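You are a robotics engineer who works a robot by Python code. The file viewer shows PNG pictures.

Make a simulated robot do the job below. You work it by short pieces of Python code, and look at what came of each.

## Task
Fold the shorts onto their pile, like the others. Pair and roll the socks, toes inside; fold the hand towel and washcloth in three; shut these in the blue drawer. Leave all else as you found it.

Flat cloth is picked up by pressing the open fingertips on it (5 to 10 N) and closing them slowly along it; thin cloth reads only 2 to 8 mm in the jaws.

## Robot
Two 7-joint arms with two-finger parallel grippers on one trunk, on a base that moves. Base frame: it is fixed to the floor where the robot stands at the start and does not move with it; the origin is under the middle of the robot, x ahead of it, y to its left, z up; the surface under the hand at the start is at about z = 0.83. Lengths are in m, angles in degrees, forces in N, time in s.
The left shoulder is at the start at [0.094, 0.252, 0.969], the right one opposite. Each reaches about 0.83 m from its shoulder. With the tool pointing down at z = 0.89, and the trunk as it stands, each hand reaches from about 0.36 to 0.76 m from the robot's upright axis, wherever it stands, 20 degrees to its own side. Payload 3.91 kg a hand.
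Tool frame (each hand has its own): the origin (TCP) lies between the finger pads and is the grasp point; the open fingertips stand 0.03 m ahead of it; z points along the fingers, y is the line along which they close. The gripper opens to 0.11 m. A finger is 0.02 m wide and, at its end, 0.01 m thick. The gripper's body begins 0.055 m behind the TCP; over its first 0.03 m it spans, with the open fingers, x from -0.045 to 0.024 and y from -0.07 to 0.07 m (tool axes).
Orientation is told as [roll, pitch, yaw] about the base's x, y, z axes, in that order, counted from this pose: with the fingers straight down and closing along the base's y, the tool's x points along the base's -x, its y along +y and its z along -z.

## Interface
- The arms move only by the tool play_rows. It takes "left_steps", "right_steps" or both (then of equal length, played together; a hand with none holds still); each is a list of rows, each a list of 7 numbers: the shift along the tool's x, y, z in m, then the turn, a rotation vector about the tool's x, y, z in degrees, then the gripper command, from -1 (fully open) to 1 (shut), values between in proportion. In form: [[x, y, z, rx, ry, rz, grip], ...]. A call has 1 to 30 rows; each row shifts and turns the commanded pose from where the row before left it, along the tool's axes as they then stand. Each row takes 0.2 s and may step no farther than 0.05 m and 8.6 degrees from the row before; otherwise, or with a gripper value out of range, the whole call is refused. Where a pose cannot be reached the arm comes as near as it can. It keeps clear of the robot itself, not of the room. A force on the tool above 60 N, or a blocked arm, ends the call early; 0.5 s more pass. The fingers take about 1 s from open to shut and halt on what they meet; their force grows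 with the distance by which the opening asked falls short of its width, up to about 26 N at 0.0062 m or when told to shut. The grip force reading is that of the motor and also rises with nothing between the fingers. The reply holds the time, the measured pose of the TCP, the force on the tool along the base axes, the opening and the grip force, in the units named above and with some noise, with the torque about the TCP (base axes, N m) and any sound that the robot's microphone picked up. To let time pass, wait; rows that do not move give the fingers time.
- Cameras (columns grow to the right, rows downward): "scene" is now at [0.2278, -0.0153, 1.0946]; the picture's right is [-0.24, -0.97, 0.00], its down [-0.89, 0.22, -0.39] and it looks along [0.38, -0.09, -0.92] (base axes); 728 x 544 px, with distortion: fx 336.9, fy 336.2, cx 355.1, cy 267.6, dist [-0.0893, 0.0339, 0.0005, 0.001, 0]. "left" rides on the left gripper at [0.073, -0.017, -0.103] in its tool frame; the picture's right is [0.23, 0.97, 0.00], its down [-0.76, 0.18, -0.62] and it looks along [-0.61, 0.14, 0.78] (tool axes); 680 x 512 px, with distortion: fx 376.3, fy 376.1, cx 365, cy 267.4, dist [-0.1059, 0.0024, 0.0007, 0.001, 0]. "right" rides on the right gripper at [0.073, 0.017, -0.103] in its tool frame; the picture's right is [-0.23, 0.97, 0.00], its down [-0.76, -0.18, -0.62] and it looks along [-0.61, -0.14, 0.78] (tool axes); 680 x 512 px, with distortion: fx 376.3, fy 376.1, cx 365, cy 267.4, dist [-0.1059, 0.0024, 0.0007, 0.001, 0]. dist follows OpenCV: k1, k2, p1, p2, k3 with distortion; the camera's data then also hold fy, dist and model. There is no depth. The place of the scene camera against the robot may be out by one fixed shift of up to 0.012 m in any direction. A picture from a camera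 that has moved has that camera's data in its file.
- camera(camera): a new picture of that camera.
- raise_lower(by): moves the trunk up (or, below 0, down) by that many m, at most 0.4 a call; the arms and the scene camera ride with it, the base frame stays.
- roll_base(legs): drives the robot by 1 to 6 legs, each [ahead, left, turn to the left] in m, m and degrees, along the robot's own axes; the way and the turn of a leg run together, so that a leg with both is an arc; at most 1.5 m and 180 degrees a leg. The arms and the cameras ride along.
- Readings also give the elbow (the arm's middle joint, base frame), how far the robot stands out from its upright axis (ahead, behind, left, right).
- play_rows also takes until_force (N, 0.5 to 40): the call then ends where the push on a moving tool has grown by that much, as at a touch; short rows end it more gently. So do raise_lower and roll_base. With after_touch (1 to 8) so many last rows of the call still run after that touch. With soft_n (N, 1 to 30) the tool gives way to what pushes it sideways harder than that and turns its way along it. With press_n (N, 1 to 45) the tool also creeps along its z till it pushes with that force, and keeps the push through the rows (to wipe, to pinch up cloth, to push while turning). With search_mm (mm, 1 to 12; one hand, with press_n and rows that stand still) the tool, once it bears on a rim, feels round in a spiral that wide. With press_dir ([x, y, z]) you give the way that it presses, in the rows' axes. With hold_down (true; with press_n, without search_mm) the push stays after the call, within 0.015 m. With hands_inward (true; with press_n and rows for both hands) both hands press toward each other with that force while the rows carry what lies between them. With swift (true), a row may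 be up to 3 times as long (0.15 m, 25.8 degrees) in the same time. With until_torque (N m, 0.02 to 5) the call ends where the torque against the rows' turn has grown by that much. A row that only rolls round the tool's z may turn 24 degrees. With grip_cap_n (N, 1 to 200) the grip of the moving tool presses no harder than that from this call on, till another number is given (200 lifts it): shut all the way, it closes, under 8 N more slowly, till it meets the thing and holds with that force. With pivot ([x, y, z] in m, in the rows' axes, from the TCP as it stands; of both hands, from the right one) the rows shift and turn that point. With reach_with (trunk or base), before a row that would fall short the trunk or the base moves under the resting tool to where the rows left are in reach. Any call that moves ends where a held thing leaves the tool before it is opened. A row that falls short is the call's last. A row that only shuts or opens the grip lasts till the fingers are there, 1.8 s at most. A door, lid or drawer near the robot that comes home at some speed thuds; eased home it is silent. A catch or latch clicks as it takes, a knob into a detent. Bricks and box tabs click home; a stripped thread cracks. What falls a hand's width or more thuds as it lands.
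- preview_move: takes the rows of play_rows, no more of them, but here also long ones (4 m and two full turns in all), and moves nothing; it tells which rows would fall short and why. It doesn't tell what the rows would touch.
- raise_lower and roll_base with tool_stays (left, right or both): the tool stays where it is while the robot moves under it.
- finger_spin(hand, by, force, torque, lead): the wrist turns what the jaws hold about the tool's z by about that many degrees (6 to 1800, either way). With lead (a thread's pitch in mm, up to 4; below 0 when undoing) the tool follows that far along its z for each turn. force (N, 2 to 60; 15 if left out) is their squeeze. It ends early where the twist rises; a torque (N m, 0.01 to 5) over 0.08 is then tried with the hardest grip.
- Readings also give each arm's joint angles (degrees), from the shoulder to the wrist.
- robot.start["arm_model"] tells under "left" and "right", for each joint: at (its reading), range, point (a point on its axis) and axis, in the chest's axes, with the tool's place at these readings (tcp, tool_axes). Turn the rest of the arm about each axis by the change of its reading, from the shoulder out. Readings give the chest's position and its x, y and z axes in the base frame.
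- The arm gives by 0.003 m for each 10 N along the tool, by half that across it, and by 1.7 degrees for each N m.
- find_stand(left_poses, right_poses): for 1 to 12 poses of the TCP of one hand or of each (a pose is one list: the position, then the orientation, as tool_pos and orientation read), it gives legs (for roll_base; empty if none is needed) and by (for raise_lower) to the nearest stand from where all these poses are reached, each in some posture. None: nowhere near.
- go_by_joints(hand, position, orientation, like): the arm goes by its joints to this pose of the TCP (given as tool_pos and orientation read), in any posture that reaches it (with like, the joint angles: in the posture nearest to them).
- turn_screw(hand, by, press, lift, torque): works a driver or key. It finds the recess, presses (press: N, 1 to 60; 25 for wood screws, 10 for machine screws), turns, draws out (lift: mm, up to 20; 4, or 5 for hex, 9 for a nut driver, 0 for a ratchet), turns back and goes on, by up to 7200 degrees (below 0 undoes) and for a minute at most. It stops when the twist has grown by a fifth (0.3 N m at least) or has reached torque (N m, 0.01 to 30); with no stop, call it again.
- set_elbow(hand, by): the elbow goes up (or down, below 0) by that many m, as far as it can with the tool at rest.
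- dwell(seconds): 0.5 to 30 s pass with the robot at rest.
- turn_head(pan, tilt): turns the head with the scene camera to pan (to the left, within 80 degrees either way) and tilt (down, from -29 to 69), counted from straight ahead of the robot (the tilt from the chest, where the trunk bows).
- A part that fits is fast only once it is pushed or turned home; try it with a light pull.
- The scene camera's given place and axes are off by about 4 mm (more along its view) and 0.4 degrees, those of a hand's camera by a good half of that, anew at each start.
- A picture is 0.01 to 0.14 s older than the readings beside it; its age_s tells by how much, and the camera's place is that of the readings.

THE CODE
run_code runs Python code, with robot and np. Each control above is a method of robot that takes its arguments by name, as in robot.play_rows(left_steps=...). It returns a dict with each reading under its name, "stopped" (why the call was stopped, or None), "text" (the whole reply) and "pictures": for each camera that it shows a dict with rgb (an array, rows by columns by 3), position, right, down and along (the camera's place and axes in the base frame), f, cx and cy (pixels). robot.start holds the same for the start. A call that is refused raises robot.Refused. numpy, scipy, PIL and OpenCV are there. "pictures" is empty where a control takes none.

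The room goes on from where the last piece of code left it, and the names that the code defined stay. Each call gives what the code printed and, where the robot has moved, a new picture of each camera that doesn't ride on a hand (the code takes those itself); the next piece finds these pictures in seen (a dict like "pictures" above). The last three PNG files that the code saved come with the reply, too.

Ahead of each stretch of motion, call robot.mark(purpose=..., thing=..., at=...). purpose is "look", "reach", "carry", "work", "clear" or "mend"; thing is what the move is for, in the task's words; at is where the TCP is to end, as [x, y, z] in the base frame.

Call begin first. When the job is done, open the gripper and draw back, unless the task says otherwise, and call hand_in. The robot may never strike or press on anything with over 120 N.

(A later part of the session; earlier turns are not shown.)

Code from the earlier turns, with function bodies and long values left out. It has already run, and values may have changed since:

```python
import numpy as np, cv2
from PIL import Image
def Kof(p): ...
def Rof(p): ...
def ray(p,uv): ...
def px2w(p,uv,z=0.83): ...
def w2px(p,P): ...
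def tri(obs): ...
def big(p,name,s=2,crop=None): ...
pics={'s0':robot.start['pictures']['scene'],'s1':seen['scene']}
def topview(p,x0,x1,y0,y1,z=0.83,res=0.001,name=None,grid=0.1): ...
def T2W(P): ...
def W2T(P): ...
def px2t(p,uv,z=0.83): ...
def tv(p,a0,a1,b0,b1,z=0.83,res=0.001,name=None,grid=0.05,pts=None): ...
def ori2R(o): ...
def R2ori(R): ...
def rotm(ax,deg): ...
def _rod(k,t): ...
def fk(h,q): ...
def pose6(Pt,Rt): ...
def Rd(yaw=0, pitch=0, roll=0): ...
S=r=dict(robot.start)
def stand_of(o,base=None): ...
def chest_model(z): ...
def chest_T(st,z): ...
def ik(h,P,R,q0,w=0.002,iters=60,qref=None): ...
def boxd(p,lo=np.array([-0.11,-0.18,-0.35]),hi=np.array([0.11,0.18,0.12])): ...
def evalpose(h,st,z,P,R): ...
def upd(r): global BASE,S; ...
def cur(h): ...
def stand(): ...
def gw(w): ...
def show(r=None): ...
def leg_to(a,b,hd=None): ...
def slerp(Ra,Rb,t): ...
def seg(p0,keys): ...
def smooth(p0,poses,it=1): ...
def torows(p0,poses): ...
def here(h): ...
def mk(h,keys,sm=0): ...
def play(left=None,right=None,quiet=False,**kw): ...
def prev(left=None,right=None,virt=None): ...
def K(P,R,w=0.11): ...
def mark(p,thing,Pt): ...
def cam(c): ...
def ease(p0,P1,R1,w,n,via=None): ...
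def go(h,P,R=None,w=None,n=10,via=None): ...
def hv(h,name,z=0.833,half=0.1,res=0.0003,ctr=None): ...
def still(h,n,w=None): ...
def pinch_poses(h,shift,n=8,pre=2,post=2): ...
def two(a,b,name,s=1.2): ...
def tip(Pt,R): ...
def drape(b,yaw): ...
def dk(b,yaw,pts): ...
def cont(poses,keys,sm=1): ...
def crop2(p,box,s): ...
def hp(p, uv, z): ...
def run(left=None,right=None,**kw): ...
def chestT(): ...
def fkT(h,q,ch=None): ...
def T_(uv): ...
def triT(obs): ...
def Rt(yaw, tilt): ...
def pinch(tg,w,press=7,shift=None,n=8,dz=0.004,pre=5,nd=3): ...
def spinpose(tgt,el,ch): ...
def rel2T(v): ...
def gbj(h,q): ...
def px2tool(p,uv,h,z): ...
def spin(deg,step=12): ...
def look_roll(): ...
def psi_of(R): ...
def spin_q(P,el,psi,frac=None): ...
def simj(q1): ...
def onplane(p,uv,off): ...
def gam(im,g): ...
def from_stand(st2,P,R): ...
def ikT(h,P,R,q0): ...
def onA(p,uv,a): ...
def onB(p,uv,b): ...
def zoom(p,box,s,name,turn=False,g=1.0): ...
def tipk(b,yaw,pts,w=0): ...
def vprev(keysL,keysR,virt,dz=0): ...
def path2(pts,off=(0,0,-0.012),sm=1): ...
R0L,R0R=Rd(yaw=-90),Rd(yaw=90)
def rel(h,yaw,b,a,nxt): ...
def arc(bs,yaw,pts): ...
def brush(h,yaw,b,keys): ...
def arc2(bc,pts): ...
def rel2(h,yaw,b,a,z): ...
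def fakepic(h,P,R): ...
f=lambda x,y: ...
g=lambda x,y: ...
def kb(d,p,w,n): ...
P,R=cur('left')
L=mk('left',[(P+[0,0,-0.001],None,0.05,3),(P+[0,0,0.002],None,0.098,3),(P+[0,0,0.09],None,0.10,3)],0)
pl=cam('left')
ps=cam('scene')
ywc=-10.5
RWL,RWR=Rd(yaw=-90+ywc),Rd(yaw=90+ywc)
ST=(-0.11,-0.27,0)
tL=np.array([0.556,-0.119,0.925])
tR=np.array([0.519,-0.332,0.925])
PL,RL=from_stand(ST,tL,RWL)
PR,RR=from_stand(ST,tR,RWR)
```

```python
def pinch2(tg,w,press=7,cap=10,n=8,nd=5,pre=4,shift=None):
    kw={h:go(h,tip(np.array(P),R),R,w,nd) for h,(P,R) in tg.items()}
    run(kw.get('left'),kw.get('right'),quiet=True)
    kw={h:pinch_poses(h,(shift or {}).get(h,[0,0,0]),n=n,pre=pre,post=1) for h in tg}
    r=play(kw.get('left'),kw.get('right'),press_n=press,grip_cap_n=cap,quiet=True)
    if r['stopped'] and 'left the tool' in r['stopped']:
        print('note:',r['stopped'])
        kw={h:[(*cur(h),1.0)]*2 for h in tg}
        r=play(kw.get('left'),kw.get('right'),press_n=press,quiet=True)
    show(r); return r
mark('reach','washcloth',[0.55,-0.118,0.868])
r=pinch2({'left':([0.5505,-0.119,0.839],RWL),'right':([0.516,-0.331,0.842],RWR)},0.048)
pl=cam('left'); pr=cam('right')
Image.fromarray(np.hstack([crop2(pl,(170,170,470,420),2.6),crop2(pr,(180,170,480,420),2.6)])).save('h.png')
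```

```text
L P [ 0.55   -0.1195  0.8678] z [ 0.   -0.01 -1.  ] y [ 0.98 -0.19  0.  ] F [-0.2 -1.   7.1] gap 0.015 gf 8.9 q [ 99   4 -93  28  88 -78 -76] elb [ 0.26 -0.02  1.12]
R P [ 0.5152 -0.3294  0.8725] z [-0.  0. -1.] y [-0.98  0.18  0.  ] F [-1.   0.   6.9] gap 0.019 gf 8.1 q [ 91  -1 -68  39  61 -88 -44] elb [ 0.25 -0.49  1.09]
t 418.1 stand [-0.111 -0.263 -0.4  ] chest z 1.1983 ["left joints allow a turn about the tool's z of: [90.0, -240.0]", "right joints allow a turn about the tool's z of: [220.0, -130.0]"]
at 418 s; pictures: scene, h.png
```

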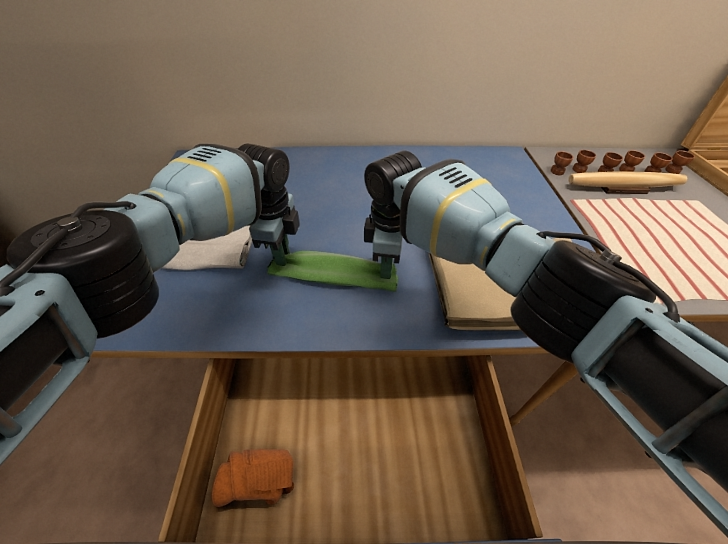

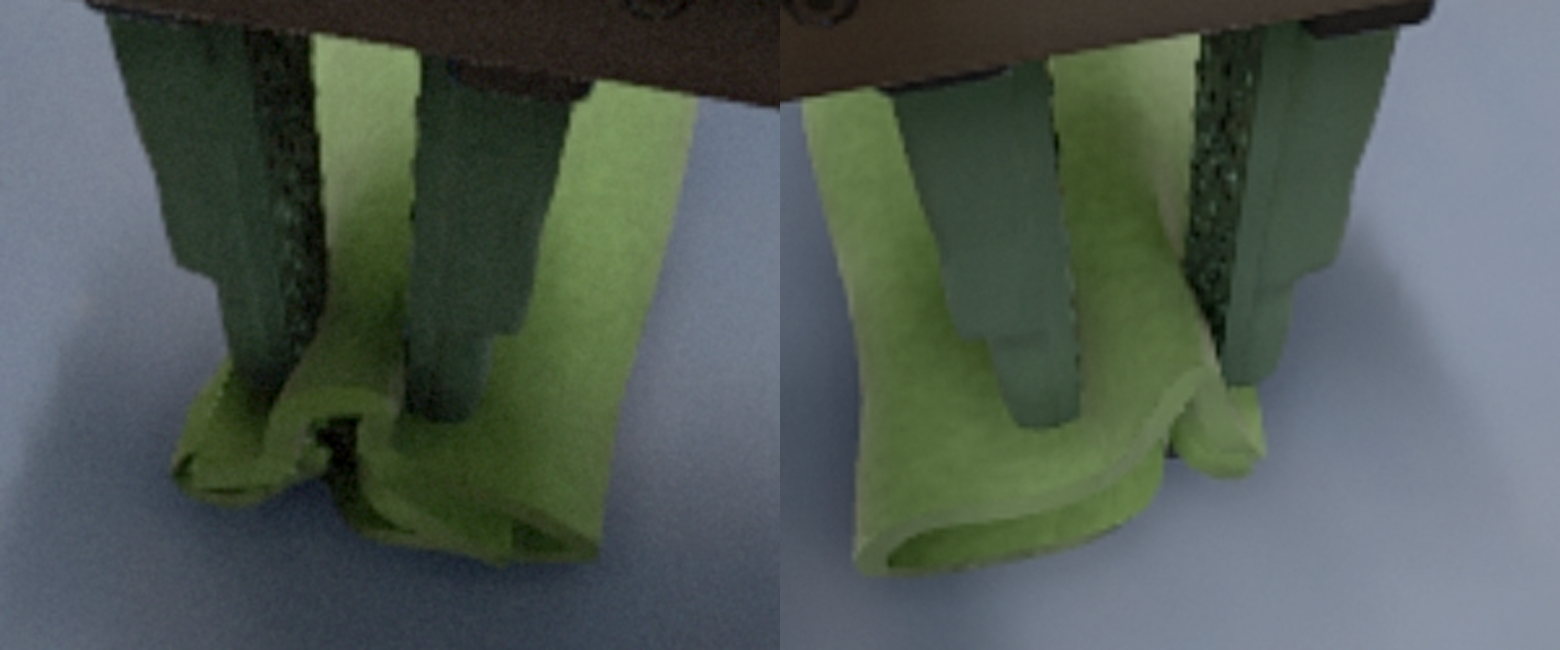

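```python
dL=cur('left')[0]; dR=cur('right')[0]; hw=np.linalg.norm((dL-dR)[:2])/2+0.001; c0=(dL+dR)/2; yw0=-np.degrees(np.arctan2((dL-dR)[0],(dL-dR)[1])); print(hw,c0,yw0)
def pair(keys,hw,dzR=0.004,sm=2,w=0):
    """keys: (a,b,z of the fingertips' middle, yaw, pitch, opening, rows)"""
    out={}
    for h,s,y0 in (('left',1,-90),('right',-1,90)):
        ks=[]
        for a,b,z,yw,p,w,n in keys:
            Q=rotm([0,0,1],yw); R=Q@Rd(yaw=y0,pitch=p)
            ks.append((tip(np.array([a,b,z+(dzR if s<0 else 0)])+Q@np.array([0,s*hw,0]),R),R,w,n))
        out[h]=mk(h,ks,sm)
    return out['left'],out['right']
L,R_=pair([(c0[0]-0.004,c0[1],0.868,yw0,0,0,3),(0.47,-0.235,0.905,-7,-3,0,3),(0.30,-0.275,0.895,-1,-3,0,6),(0.245,-0.32,0.83,0,-3,0,4),(0.243,-0.33,0.735,0,-3,0,4)],hw)
mark('carry','washcloth',L[-1][0])
run(L,R_)
pl=cam('left'); pr=cam('right')
two({'rgb':(255*(pl['rgb']/255.)**0.7).astype(np.uint8)},{'rgb':(255*(pr['rgb']/255.)**0.7).astype(np.uint8)},'h.png')
```

```text
0.10741346249417885 [ 0.5326 -0.2244  0.8701] -9.416547443068058
L P [ 0.2448 -0.2237  0.7606] z [-0.05  0.   -1.  ] y [ 1.    0.01 -0.05] F [ 0.  -1.3 -0.1] gap 0.0133 gf 9.4 q [  88   19 -107  102   65  -73    0] elb [0.23 0.07 1.06]
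R P [ 0.2456 -0.44    0.7646] z [-0.05 -0.   -1.  ] y [-1.   -0.    0.05] F [ 0.  -0.1 -0.1] gap 0.0167 gf 8.9 q [ 67  42 -82 113  55 -84 -20] elb [ 0.13 -0.72  1.01]
t 422.6 stand [-0.111 -0.263 -0.4  ] chest z 1.1981 ["left joints allow a turn about the tool's z of: [180.0, -230.0]", "right joints allow a turn about the tool's z of: [230.0, -160.0]"]
at 423 s; pictures: scene, h.png
```

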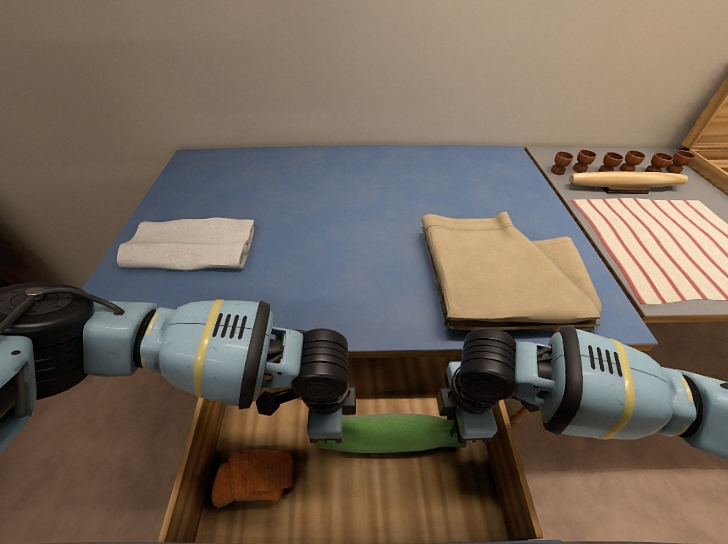

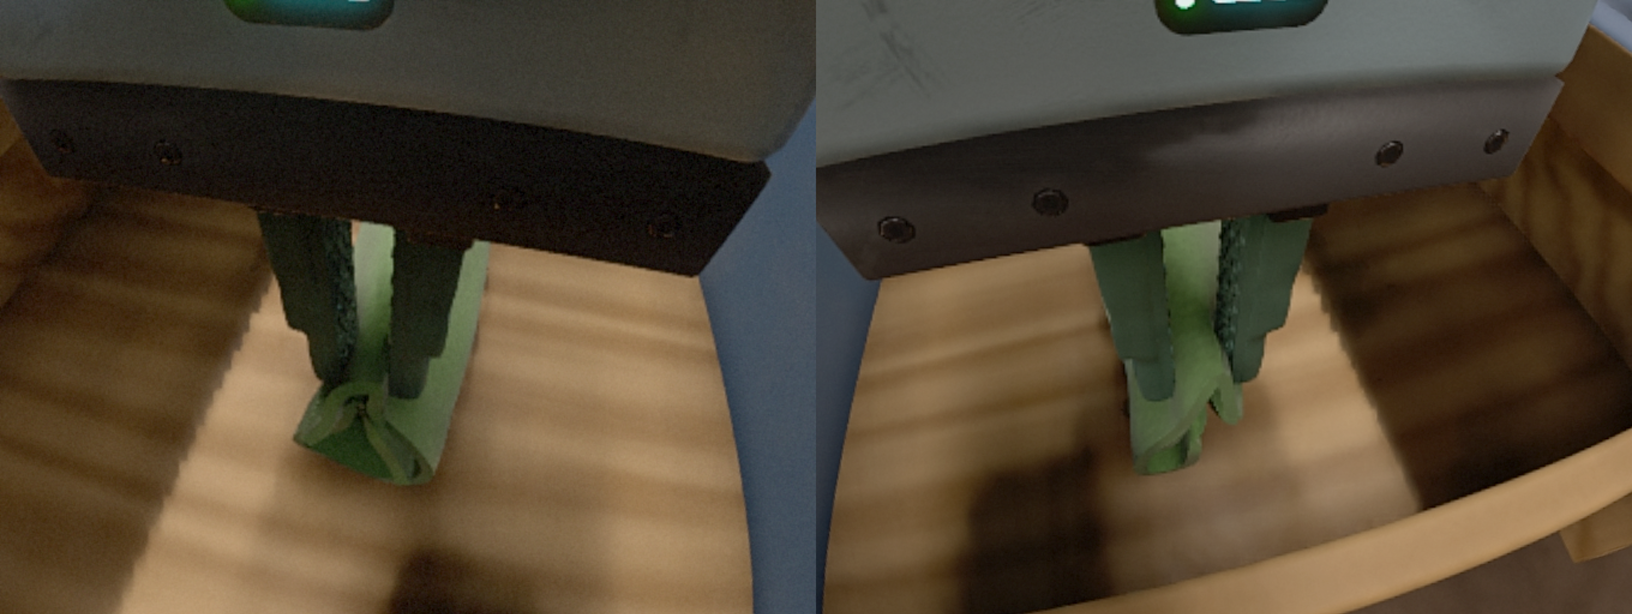

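```python
Image.fromarray(np.hstack([crop2(pl,(200,250,440,440),3.3),crop2(pr,(200,250,440,440),3.3)])).save('h.png')
ps=cam('scene'); zoom(ps,(290,390,500,470),6,'a.png',g=0.7)
print(np.round(onB(pl,[T_((352,402)),T_((246,366))],-0.2),3), np.round(onB(pr,[T_((275,392)),T_((348,350))],-0.462),3))
print(np.round(px2t(pr,[T_((560,155)),T_((678,290))],0.684),3))
```

```text
[[ 0.219 -0.2    0.693]
 [ 0.267 -0.2    0.706]] [[ 0.221 -0.462  0.708]
 [ 0.252 -0.462  0.735]]
[[ 0.462 -0.337  0.684]
 [ 0.463 -0.464  0.684]]
at 423 s; pictures: h.png, a.png
```

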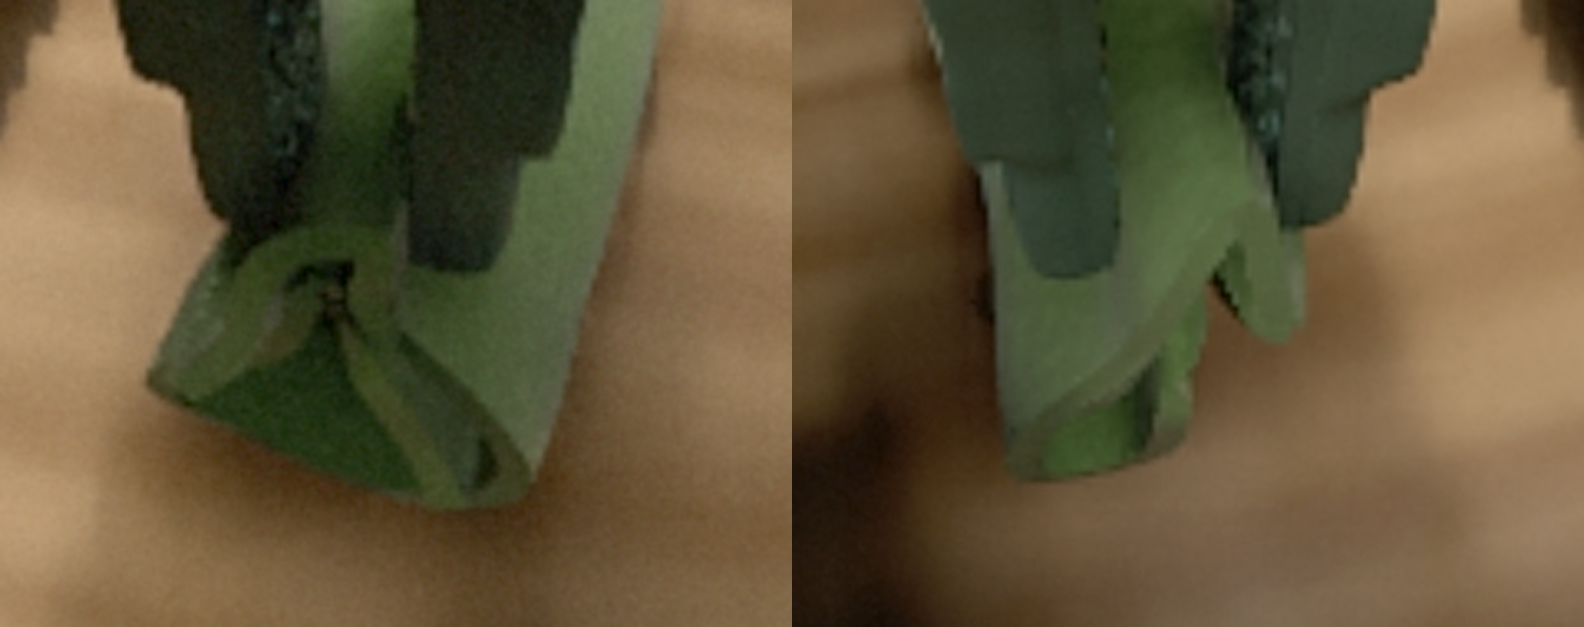

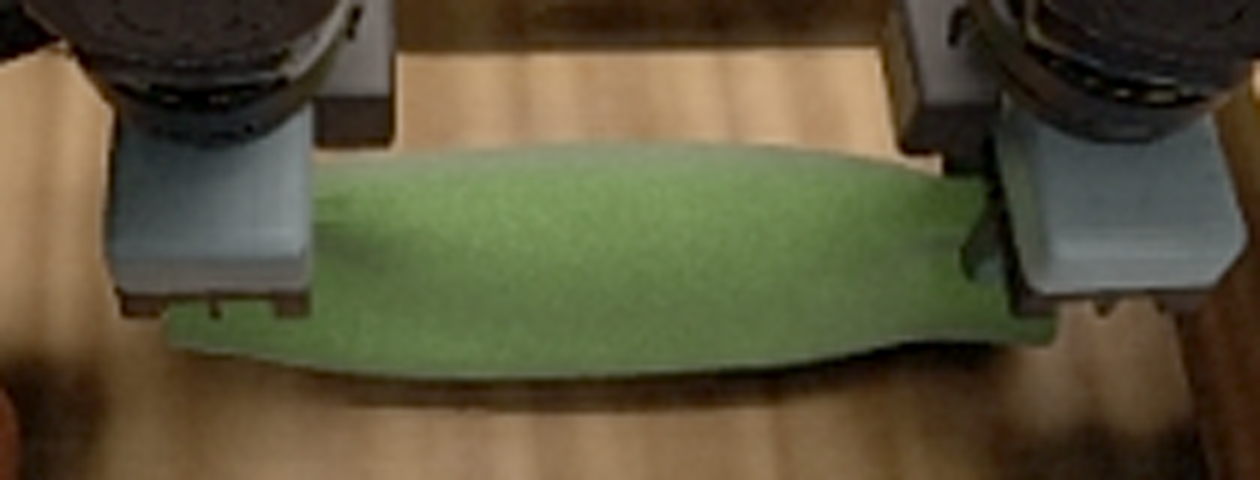

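```python
L,R_=pair([(0.249,-0.331,0.712,0,-2,0,2),(0.257,-0.331,0.696,0,0,0,3)],hw,sm=0)
mark('carry','washcloth',L[-1][0])
run(L,R_)
mark('work','washcloth',L[-1][0])
kw={h:mk(h,[(None,None,None,2),(None,None,0.058,7)]) for h in ('left','right')}
r=play(kw['left'],kw['right'],press_n=3)
pl=cam('left'); pr=cam('right')
Image.fromarray(np.hstack([crop2(pl,(120,170,520,440),2),crop2(pr,(120,170,520,440),2)])).save('h.png')
ps=cam('scene'); zoom(ps,(290,390,500,490),6,'a.png',g=0.7)
```

```text
L P [ 0.2573 -0.2232  0.7267] z [-0.01  0.   -1.  ] y [ 1.    0.   -0.01] F [-0.2 -0.8  0.5] gap 0.0133 gf 9.4 q [  85   18 -108   97   61  -69   -1] elb [0.23 0.06 1.04]
R P [ 0.2567 -0.4379  0.7306] z [ 0.  0. -1.] y [-1.   -0.01 -0.  ] F [-0.2  0.5  2.4] gap 0.016 gf 9.3 q [ 65  40 -83 108  50 -79 -21] elb [ 0.13 -0.71  1.  ]
t 424.4 stand [-0.111 -0.263 -0.4  ] chest z 1.1981 ["left joints allow a turn about the tool's z of: [180.0, -230.0]", "right joints allow a turn about the tool's z of: [250.0, -180.0]"]
L P [ 0.2572 -0.2226  0.7232] z [-0. -0. -1.] y [ 1.  0. -0.] F [ 0.2 -0.1  0.9] gap 0.0575 gf 0.0 q [  84   18 -108   96   60  -69   -1] elb [0.23 0.06 1.04]
R P [ 0.2571 -0.4376  0.7275] z [ 0. -0. -1.] y [-1.   -0.01  0.  ] F [ 0.4 -0.3  1.3] gap 0.0578 gf 0.0 q [ 65  40 -83 107  49 -79 -21] elb [ 0.13 -0.71  1.  ]
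t 433.0 stand [-0.111 -0.263 -0.4  ] chest z 1.198 ["left joints allow a turn about the tool's z of: [180.0, -230.0]", "right joints allow a turn about the tool's z of: [250.0, -180.0]"]
at 433 s; pictures: scene, h.png, a.png
```

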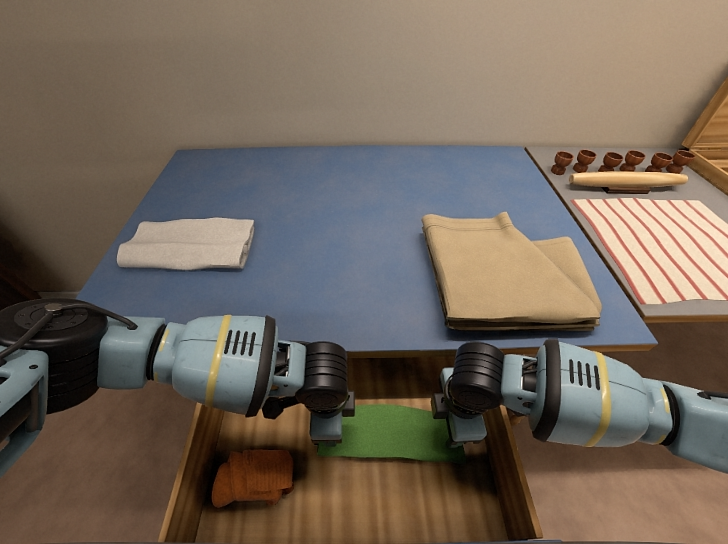

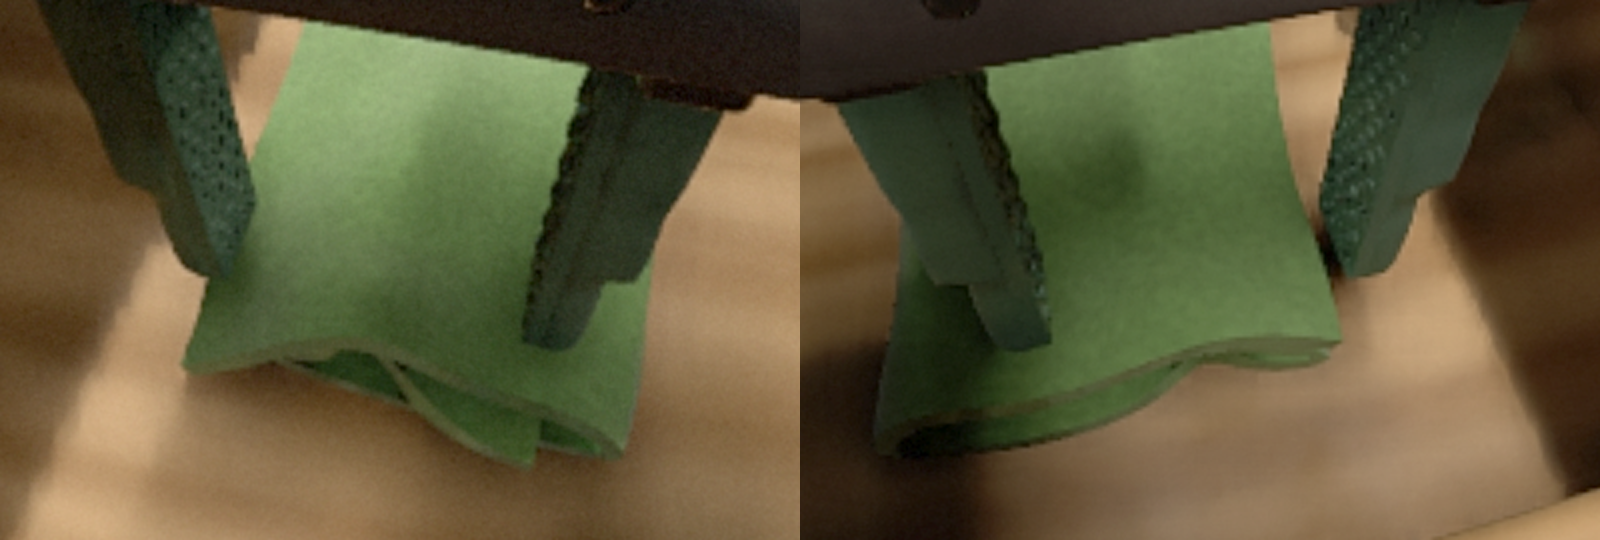

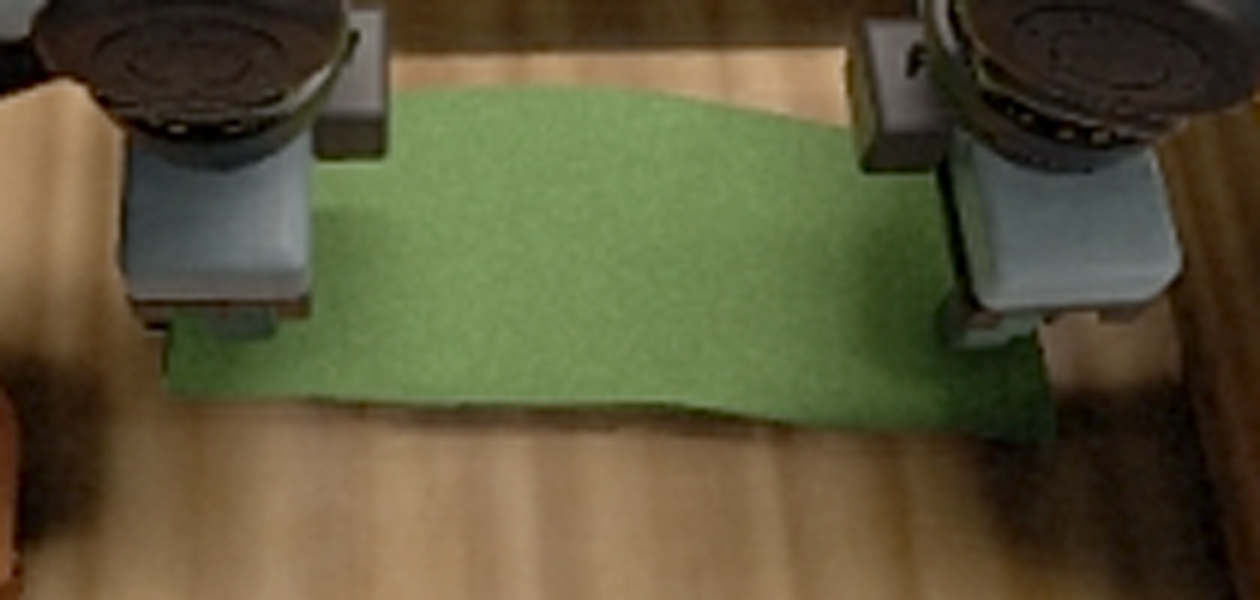

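```python
print(np.round(px2t(ps,[[318,455],[400,457],[465,463],[380,404]],0.693),3))
def slide(h,y0,da,n=7,p1=28,w1=0.04):
    P,R=cur(h); w0=S[h+'_finger_gap']; Tc=P+0.03*R[:,2]
    nf=Tc-np.array([w0/2+0.008,0,0.0012])      # heel of the near fingertip
    out=[]
    for i in range(1,n+1):
        t=i/n; tp=min(1,t*1.15); p=p1*tp; w=w0+(w1-w0)*t
        e=0.5*t+0.5*(3*t*t-2*t**3)
        Rr=Rd(yaw=y0,pitch=p); c=nf+[da*e,0,0]+(w/2+0.008)*np.array([np.cos(np.radians(p)),0,np.sin(np.radians(p))])
        out.append((tip(c,Rr),Rr,gw(w)))
    return out
L=slide('left',-90,0.052); R_=slide('right',90,0.060)
print(np.round(L[-1][0]+0.03*L[-1][1][:,2],3),np.round(R_[-1][0]+0.03*R_[-1][1][:,2],3))
mark('work','washcloth',L[-1][0])
run(L,R_,grip_cap_n=200)
kw={}
for h,y0 in (('left',-90),('right',90)):
    P,R=cur(h); kw[h]=go(h,P+[-0.04,0,0.085],Rd(yaw=y0,pitch=15),0.05,5,via=[P+[-0.012,0,0.04]])
mark('clear','washcloth',kw['left'][-1][0])
run(kw['left'],kw['right'])
pl=cam('left'); pr=cam('right')
two({'rgb':(255*(pl['rgb']/255.)**0.7).astype(np.uint8)},{'rgb':(255*(pr['rgb']/255.)**0.7).astype(np.uint8)},'h.png')
ps=cam('scene'); tv(ps,0.1,0.42,-0.53,0.0,z=0.695,res=0.0005,name='a.png',grid=0.02);
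```

```text
[[ 0.206 -0.2    0.693]
 [ 0.202 -0.347  0.693]
 [ 0.19  -0.462  0.693]
 [ 0.299 -0.316  0.693]]
[ 0.297 -0.223  0.705] [ 0.305 -0.438  0.709]
L P [ 0.2832 -0.2234  0.7312] z [ 0.47 -0.   -0.88] y [ 0.88 -0.    0.47] F [-0.4 -0.5  0.3] gap 0.0394 gf 0.0 q [  83   17 -114  104   25  -76   19] elb [0.22 0.06 1.03]
R P [ 0.2907 -0.4381  0.7365] z [ 0.47 -0.   -0.88] y [-0.88  0.01 -0.47] F [-0.7 -0.9  2. ] gap 0.0377 gf 0.1 q [ 60  42 -85 114  15 -73  -8] elb [ 0.1  -0.72  0.99]
t 435.4 stand [-0.111 -0.263 -0.4  ] chest z 1.198 ["left joints allow a turn about the tool's z of: [220.0, -220.0]", "right joints allow a turn about the tool's z of: [240.0, -210.0]"]
L P [ 0.2429 -0.2229  0.8165] z [ 0.26 -0.   -0.97] y [ 0.97 -0.    0.26] F [-0.  -0.3  0. ] gap 0.0503 gf 0.1 q [  90   20 -106  118   47  -83   16] elb [0.24 0.07 1.07]
R P [ 0.2505 -0.4386  0.8211] z [ 0.26  0.   -0.96] y [-0.96 -0.   -0.26] F [-0.3 -0.3  0. ] gap 0.049 gf 0.2 q [ 67  46 -80 129  38 -88 -10] elb [ 0.12 -0.74  1.02]
t 436.8 stand [-0.111 -0.263 -0.4  ] chest z 1.1975 ["left joints allow a turn about the tool's z of: [220.0, -230.0]", "right joints allow a turn about the tool's z of: [250.0, -200.0]"]
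at 437 s; pictures: scene, h.png, a.png
```

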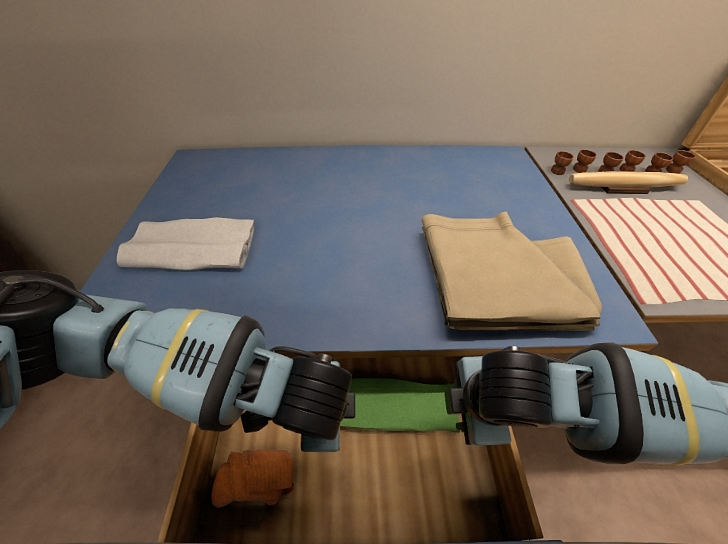

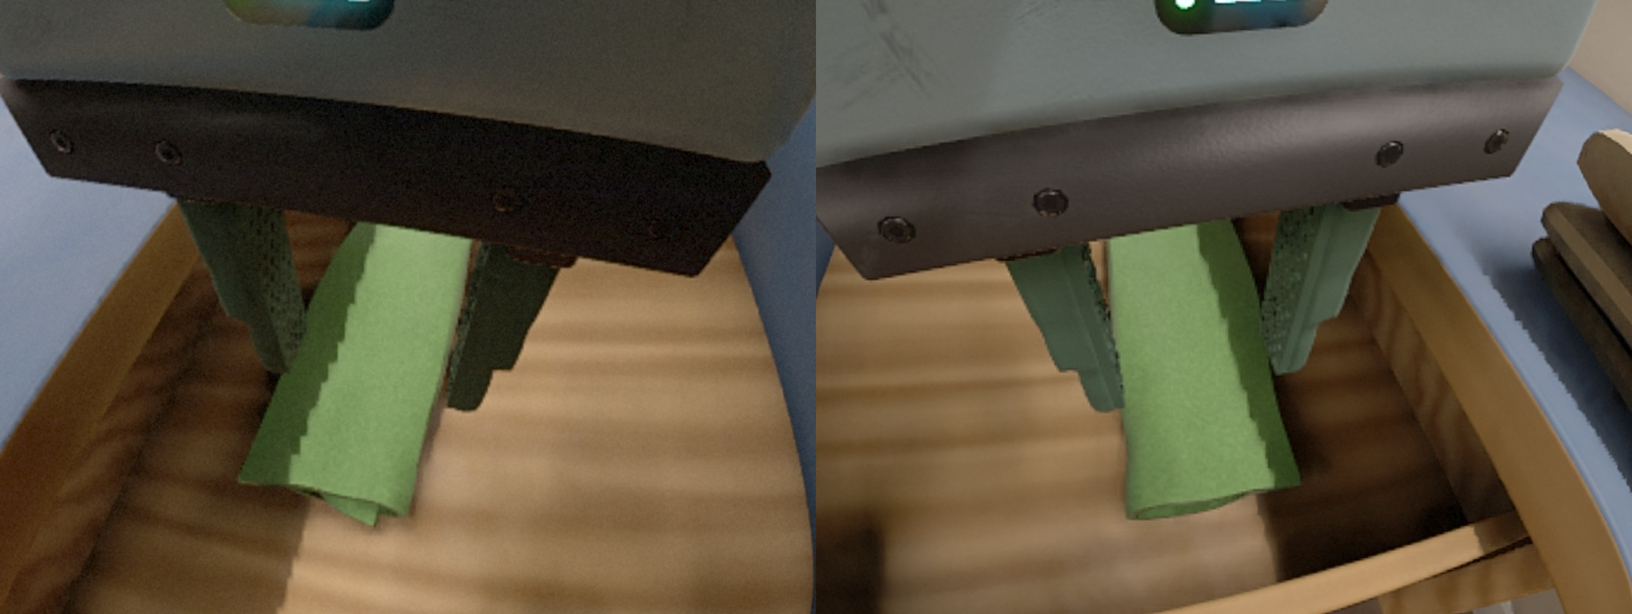

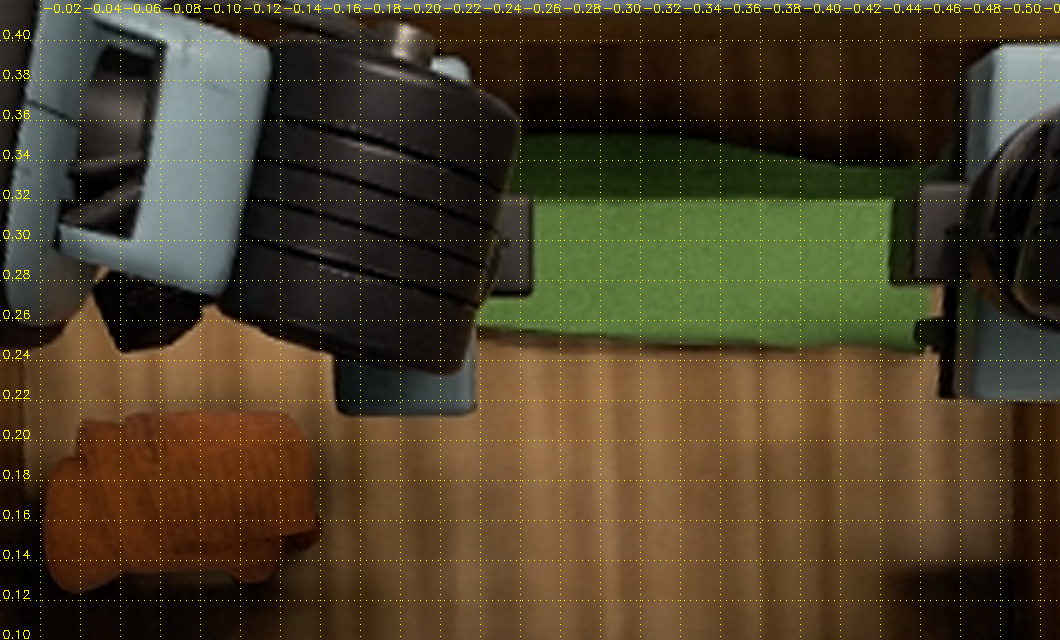

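```python
pics['s18']=ps
for st_ in [(0.0,0.27,-14),(-0.015,0.25,-13),(-0.02,0.22,-10),(-0.03,0.2,-8)]:
    print(st_,vprev([(np.array([0.45,0.22,0.95]),R0L),(np.array([0.633,0.218,0.91]),R0L),(np.array([0.633,0.218,0.866]),R0L)],[(np.array([0.45,0.0,0.95]),R0R),(np.array([0.633,-0.005,0.91]),R0R),(np.array([0.633,-0.005,0.87]),R0R)],st_)[:400])
# legs as seen earlier by the left hand camera (robot at a=-0.021,b=-0.218)
zoom(pics['l16'],(560,200,680,512),3,'b.png',turn=True,g=0.6)
```

```text
(0.0, 0.27, -14) right hand would fall short: row 2, 3 (row 2: the arm is stretched; short by 0.011 m and 0.0 degrees; the last pose is in reach with the trunk moved by -0.05 m; with reach_with the robot looks for a place from which the rows are in reach)
(-0.015, 0.25, -13) right hand would fall short: row 2, 3 (row 2: the arm is stretched; short by 0.022 m and 0.0 degrees; the last pose is in reach with the trunk moved by -0.1 m; with reach_with the robot looks for a place from which the rows are in reach)
(-0.02, 0.22, -10) right hand would fall short: row 2, 3 (row 2: the arm is stretched; short by 0.015 m and 0.0 degrees; the last pose is in reach with the trunk moved by -0.05 m; with reach_with the robot looks for a place from which the rows are in reach)
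(-0.03, 0.2, -8) right hand would fall short: row 2, 3 (row 2: the arm is stretched; short by 0.018 m and 0.0 degrees; the last pose is in reach with the trunk moved by -0.05 m; with reach_with the robot looks for a place from which the rows are in reach)
at 437 s; pictures: scene, b.png
```

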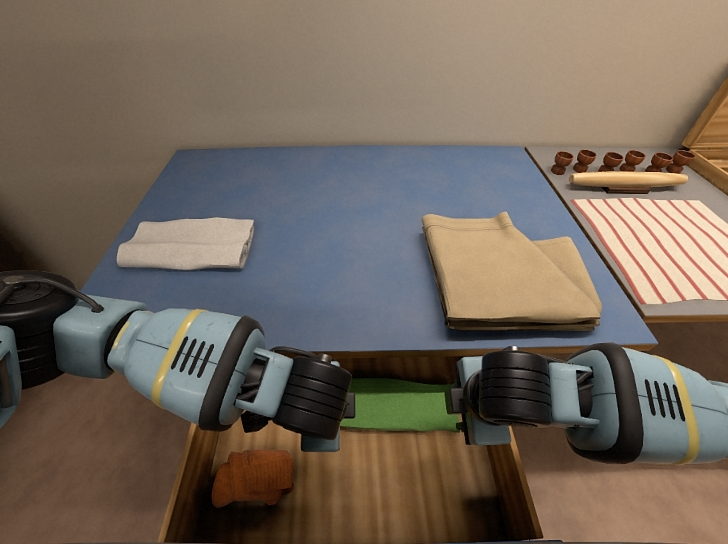

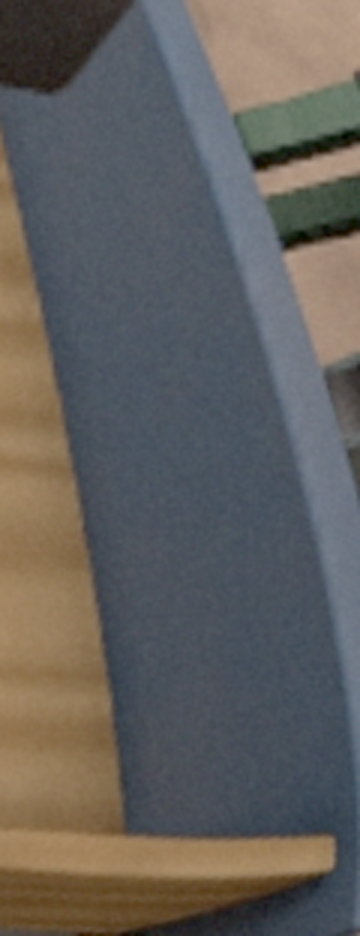

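```python
fl=fakepic('left',np.array([0.4017,-0.11,0.8924]),R0L); fr=fakepic('right',np.array([0.4014,-0.3408,0.8917]),R0R)
k=560/512; q=lambda x,y:T_(((x-560)/k,y/k))
X,e=triT([(fl,q(1182,368)),(fr,q(640,530))]); print('right knee',X-[-0.021,-0.218,0],e)
X,e=triT([(fl,q(1188,535)),(fr,q(635,357))]); print('left knee',X-[-0.021,-0.218,0],e)
print('thigh front at picture edge',onB(fl,[q(1303,312)],-0.218-0.1)-[-0.021,-0.218,0], onB(fl,[q(1150,358)],-0.218-0.1)-[-0.021,-0.218,0])
for st_ in [(0.0,0.23,-8),(0.015,0.25,-10),(-0.01,0.2,-6)]:
    print(st_,vprev([(np.array([0.45,0.22,0.95]),R0L),(np.array([0.633,0.218,0.91]),R0L),(np.array([0.633,0.218,0.866]),R0L)],[(np.array([0.45,0.0,0.95]),R0R),(np.array([0.633,-0.005,0.91]),R0R),(np.array([0.633,-0.005,0.87]),R0R)],st_)[:200])
```

```text
right knee [ 0.1181 -0.1048  0.5145] [array([13.9,  0.2]), array([16.3,  0.9])]
left knee [0.1193 0.0994 0.5279] [array([-1.1, -0.1]), array([-0.9, -0.1])]
thigh front at picture edge [[ 0.0479 -0.1     0.6781]] [[ 0.1534 -0.1     0.5389]]
(0.0, 0.23, -8) every row is in reach
(0.015, 0.25, -10) every row is in reach
(-0.01, 0.2, -6) every row is in reach
at 437 s; pictures: scene
```

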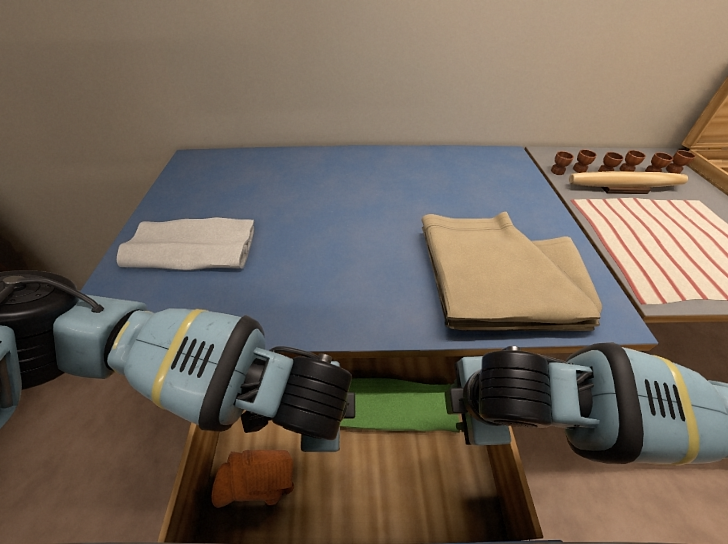

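```python
ST=(0.0,0.24,-8)
tL=np.array([0.59,0.218,0.95]); tR=np.array([0.59,-0.005,0.95])
PL,RL=from_stand(ST,tL,R0L); PR,RR=from_stand(ST,tR,R0R); print(PL,PR)
mark('reach','hand towel',[0.632,0.218,0.90])
run(go('left',PL,RL,0.05,11,via=[[0.255,-0.22,0.97]]),go('right',PR,RR,0.05,11,via=[[0.26,-0.435,0.98]]),quiet=True)
def legs(wps):
    global S
    out=[]; st=np.array(stand(),float)
    for a,b,hd in wps:
        d=rotm([0,0,1],-st[2])@np.array([a-st[0],b-st[1],0]); dt=hd-st[2]; t=np.radians(dt)
        if abs(t)>1e-3:
            M=np.array([[np.sin(t),-(1-np.cos(t))],[1-np.cos(t),np.sin(t)]])/t; d[:2]=np.linalg.solve(M,d[:2])
        out.append([float(d[0]),float(d[1]),float(dt)]); st=np.array([a,b,hd])
    return out
upd(robot.roll_base(legs=legs([(-0.11,0.16,-3),ST]))); show()
run(go('left',[0.632,0.218,0.91],R0L,0.05,5),go('right',[0.632,-0.005,0.912],R0R,0.05,5))
hv('left','b.png',z=0.845,half=0.08,res=0.00028); hv('right','c.png',z=0.845,half=0.08,res=0.00028);
```

```text
[ 0.4769 -0.2066  0.95  ] [ 0.5064 -0.4276  0.95  ]
L P [0.5871 0.2157 0.9483] z [-0.    0.01 -1.  ] y [ 1.    0.01 -0.  ] F [ 0.1 -0.2 -0.3] gap 0.0503 gf 0.2 q [104  11 -87  64  83 -89 -29] elb [0.41 0.47 1.15]
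R P [ 0.5883 -0.0064  0.9485] z [ 0.   -0.01 -1.  ] y [-1.   -0.01  0.  ] F [-0.3 -0.2 -0.1] gap 0.049 gf 0.1 q [ 95  19 -69  62  69 -97 -58] elb [ 0.31 -0.15  1.11]
t 445.2 stand [-0.005  0.229 -7.3  ] chest z 1.1985 []
L P [0.6317 0.2182 0.9103] z [ 0. -0. -1.] y [ 1. -0.  0.] F [ 0.  -0.7  0.1] gap 0.0503 gf 0.0 q [101   3 -87  43  82 -84 -43] elb [0.4  0.42 1.13]
R P [ 0.6314 -0.005   0.9121] z [ 0. -0. -1.] y [-1.  0. -0.] F [-0.3 -0.6  0.1] gap 0.049 gf 0.1 q [ 96   7 -70  37  66 -89 -70] elb [ 0.33 -0.08  1.12]
t 446.7 stand [-0.005  0.229 -7.4  ] chest z 1.1985 ["left joints allow a turn about the tool's z of: [130.0, -210.0]", "right joints allow a turn about the tool's z of: [250.0, -100.0]"]
at 447 s; pictures: scene, b.png, c.png
```

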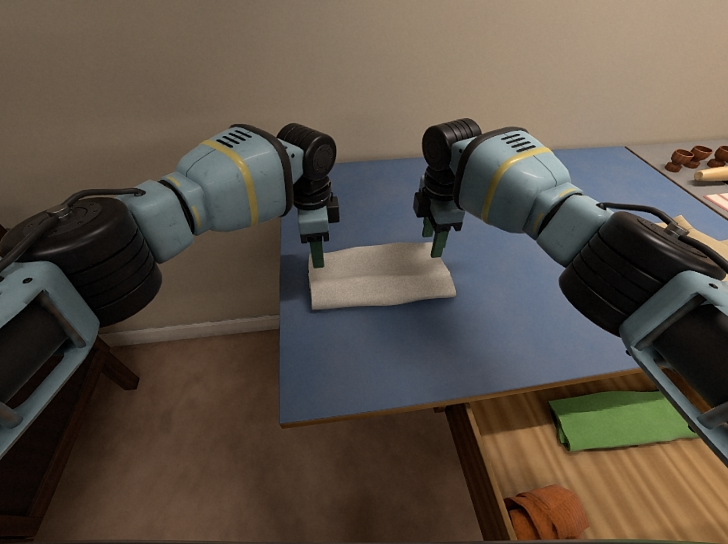

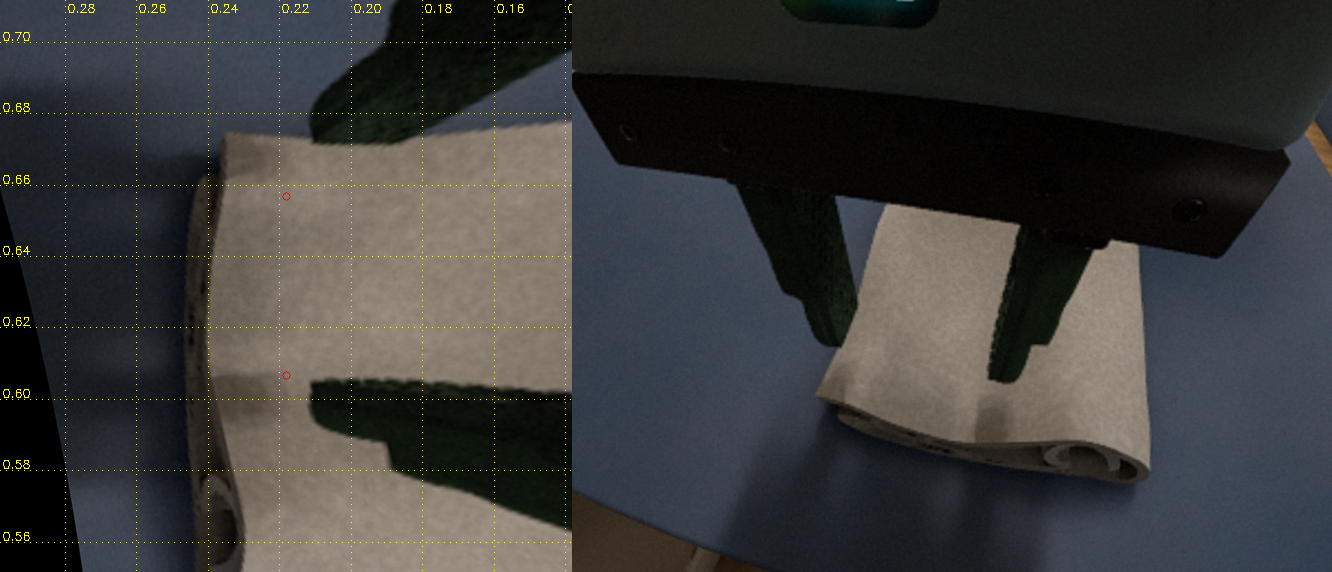

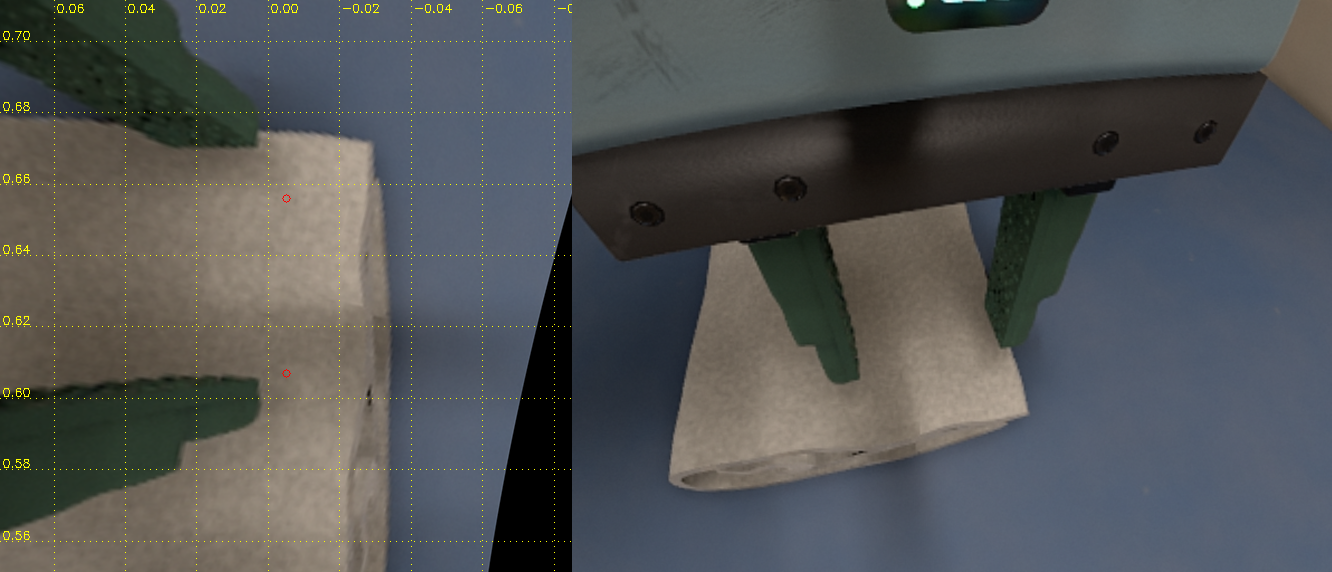

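```python
mark('reach','hand towel',[0.629,0.218,0.869])
r=pinch2({'left':([0.6295,0.217,0.840],R0L),'right':([0.6295,-0.005,0.843],R0R)},0.048,cap=12,nd=4,press=8)
pl=cam('left'); pr=cam('right')
Image.fromarray(np.hstack([crop2(pl,(150,170,560,440),2),crop2(pr,(90,170,500,440),2)])).save('h.png')
```

```text
L P [0.6292 0.2166 0.8698] z [-0.01 -0.   -1.  ] y [ 1.   -0.   -0.01] F [-0.8 -0.1  8. ] gap 0.0163 gf 10.9 q [ 97   1 -87  37  80 -81 -46] elb [0.39 0.41 1.11]
R P [ 0.6293 -0.005   0.873 ] z [ 0.01  0.   -1.  ] y [-1.   -0.01 -0.01] F [-0.1  0.6  8.2] gap 0.0173 gf 10.9 q [ 93   5 -69  32  65 -85 -73] elb [ 0.33 -0.07  1.1 ]
t 453.3 stand [-0.005  0.229 -7.4  ] chest z 1.1987 ["left joints allow a turn about the tool's z of: [120.0, -220.0]", "right joints allow a turn about the tool's z of: [250.0, -100.0]"]
at 453 s; pictures: scene, h.png
```

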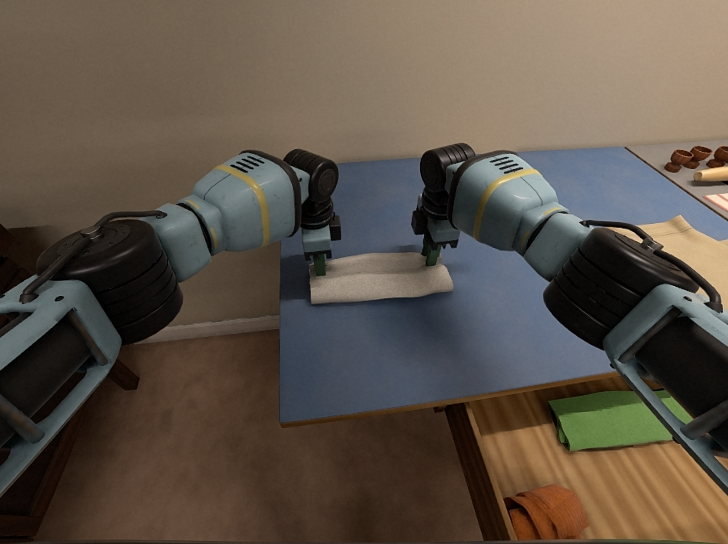

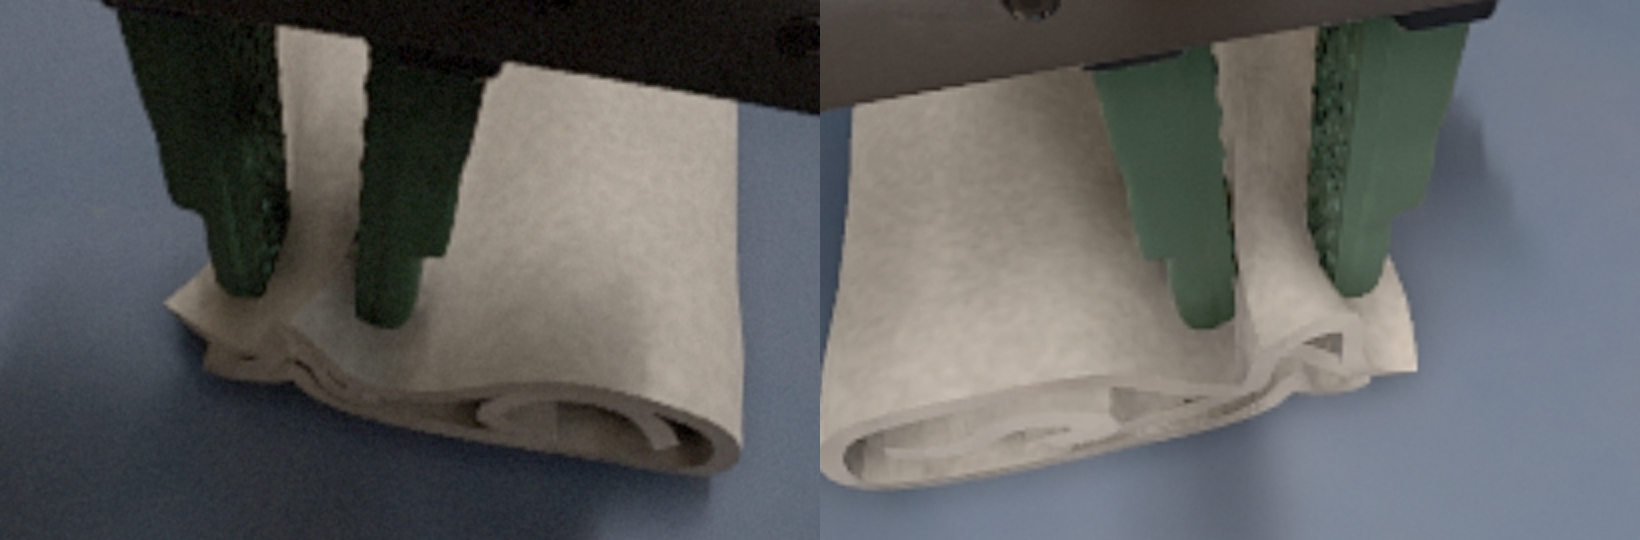

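```python
dL=cur('left')[0]; dR=cur('right')[0]; hw=np.linalg.norm((dL-dR)[:2])/2+0.001; c0=(dL+dR)/2
st=stand(); cc=np.array([st[0],st[1],0])+rotm([0,0,1],st[2])@np.array([0.47,0,0]); print(cc,hw)
L,R_=pair([(c0[0]-0.008,c0[1],0.868,0,-2,0,3),(0.575,c0[1]+0.005,0.925,-1,-6,0,4),(cc[0],cc[1],0.965,st[2],-8,0,6)],hw)
mark('carry','hand towel',L[-1][0])
run(L,R_)
pl=cam('left'); pr=cam('right')
two({'rgb':(255*(pl['rgb']/255.)**0.7).astype(np.uint8)},{'rgb':(255*(pr['rgb']/255.)**0.7).astype(np.uint8)},'h.png')
```

```text
[0.4616 0.1685 0.    ] 0.11180949869031985
L P [0.4801 0.2785 0.9905] z [-0.14  0.02 -0.99] y [ 0.98 -0.12 -0.14] F [ 0.3 -0.6 -0.4] gap 0.0143 gf 10.0 q [103  28 -82  96  91 -99 -21] elb [0.4  0.56 1.15]
R P [0.4529 0.0567 0.9954] z [-0.14  0.02 -0.99] y [-0.98  0.13  0.14] F [-0.1 -0.2 -0.3] gap 0.0156 gf 9.6 q [ 100   28  -77   96   89 -102  -22] elb [ 0.3  -0.19  1.14]
t 456.5 stand [-0.004  0.229 -7.4  ] chest z 1.1986 ["left joints allow a turn about the tool's z of: [150.0, -190.0]", "right joints allow a turn about the tool's z of: [190.0, -150.0]"]
at 457 s; pictures: scene, h.png
```

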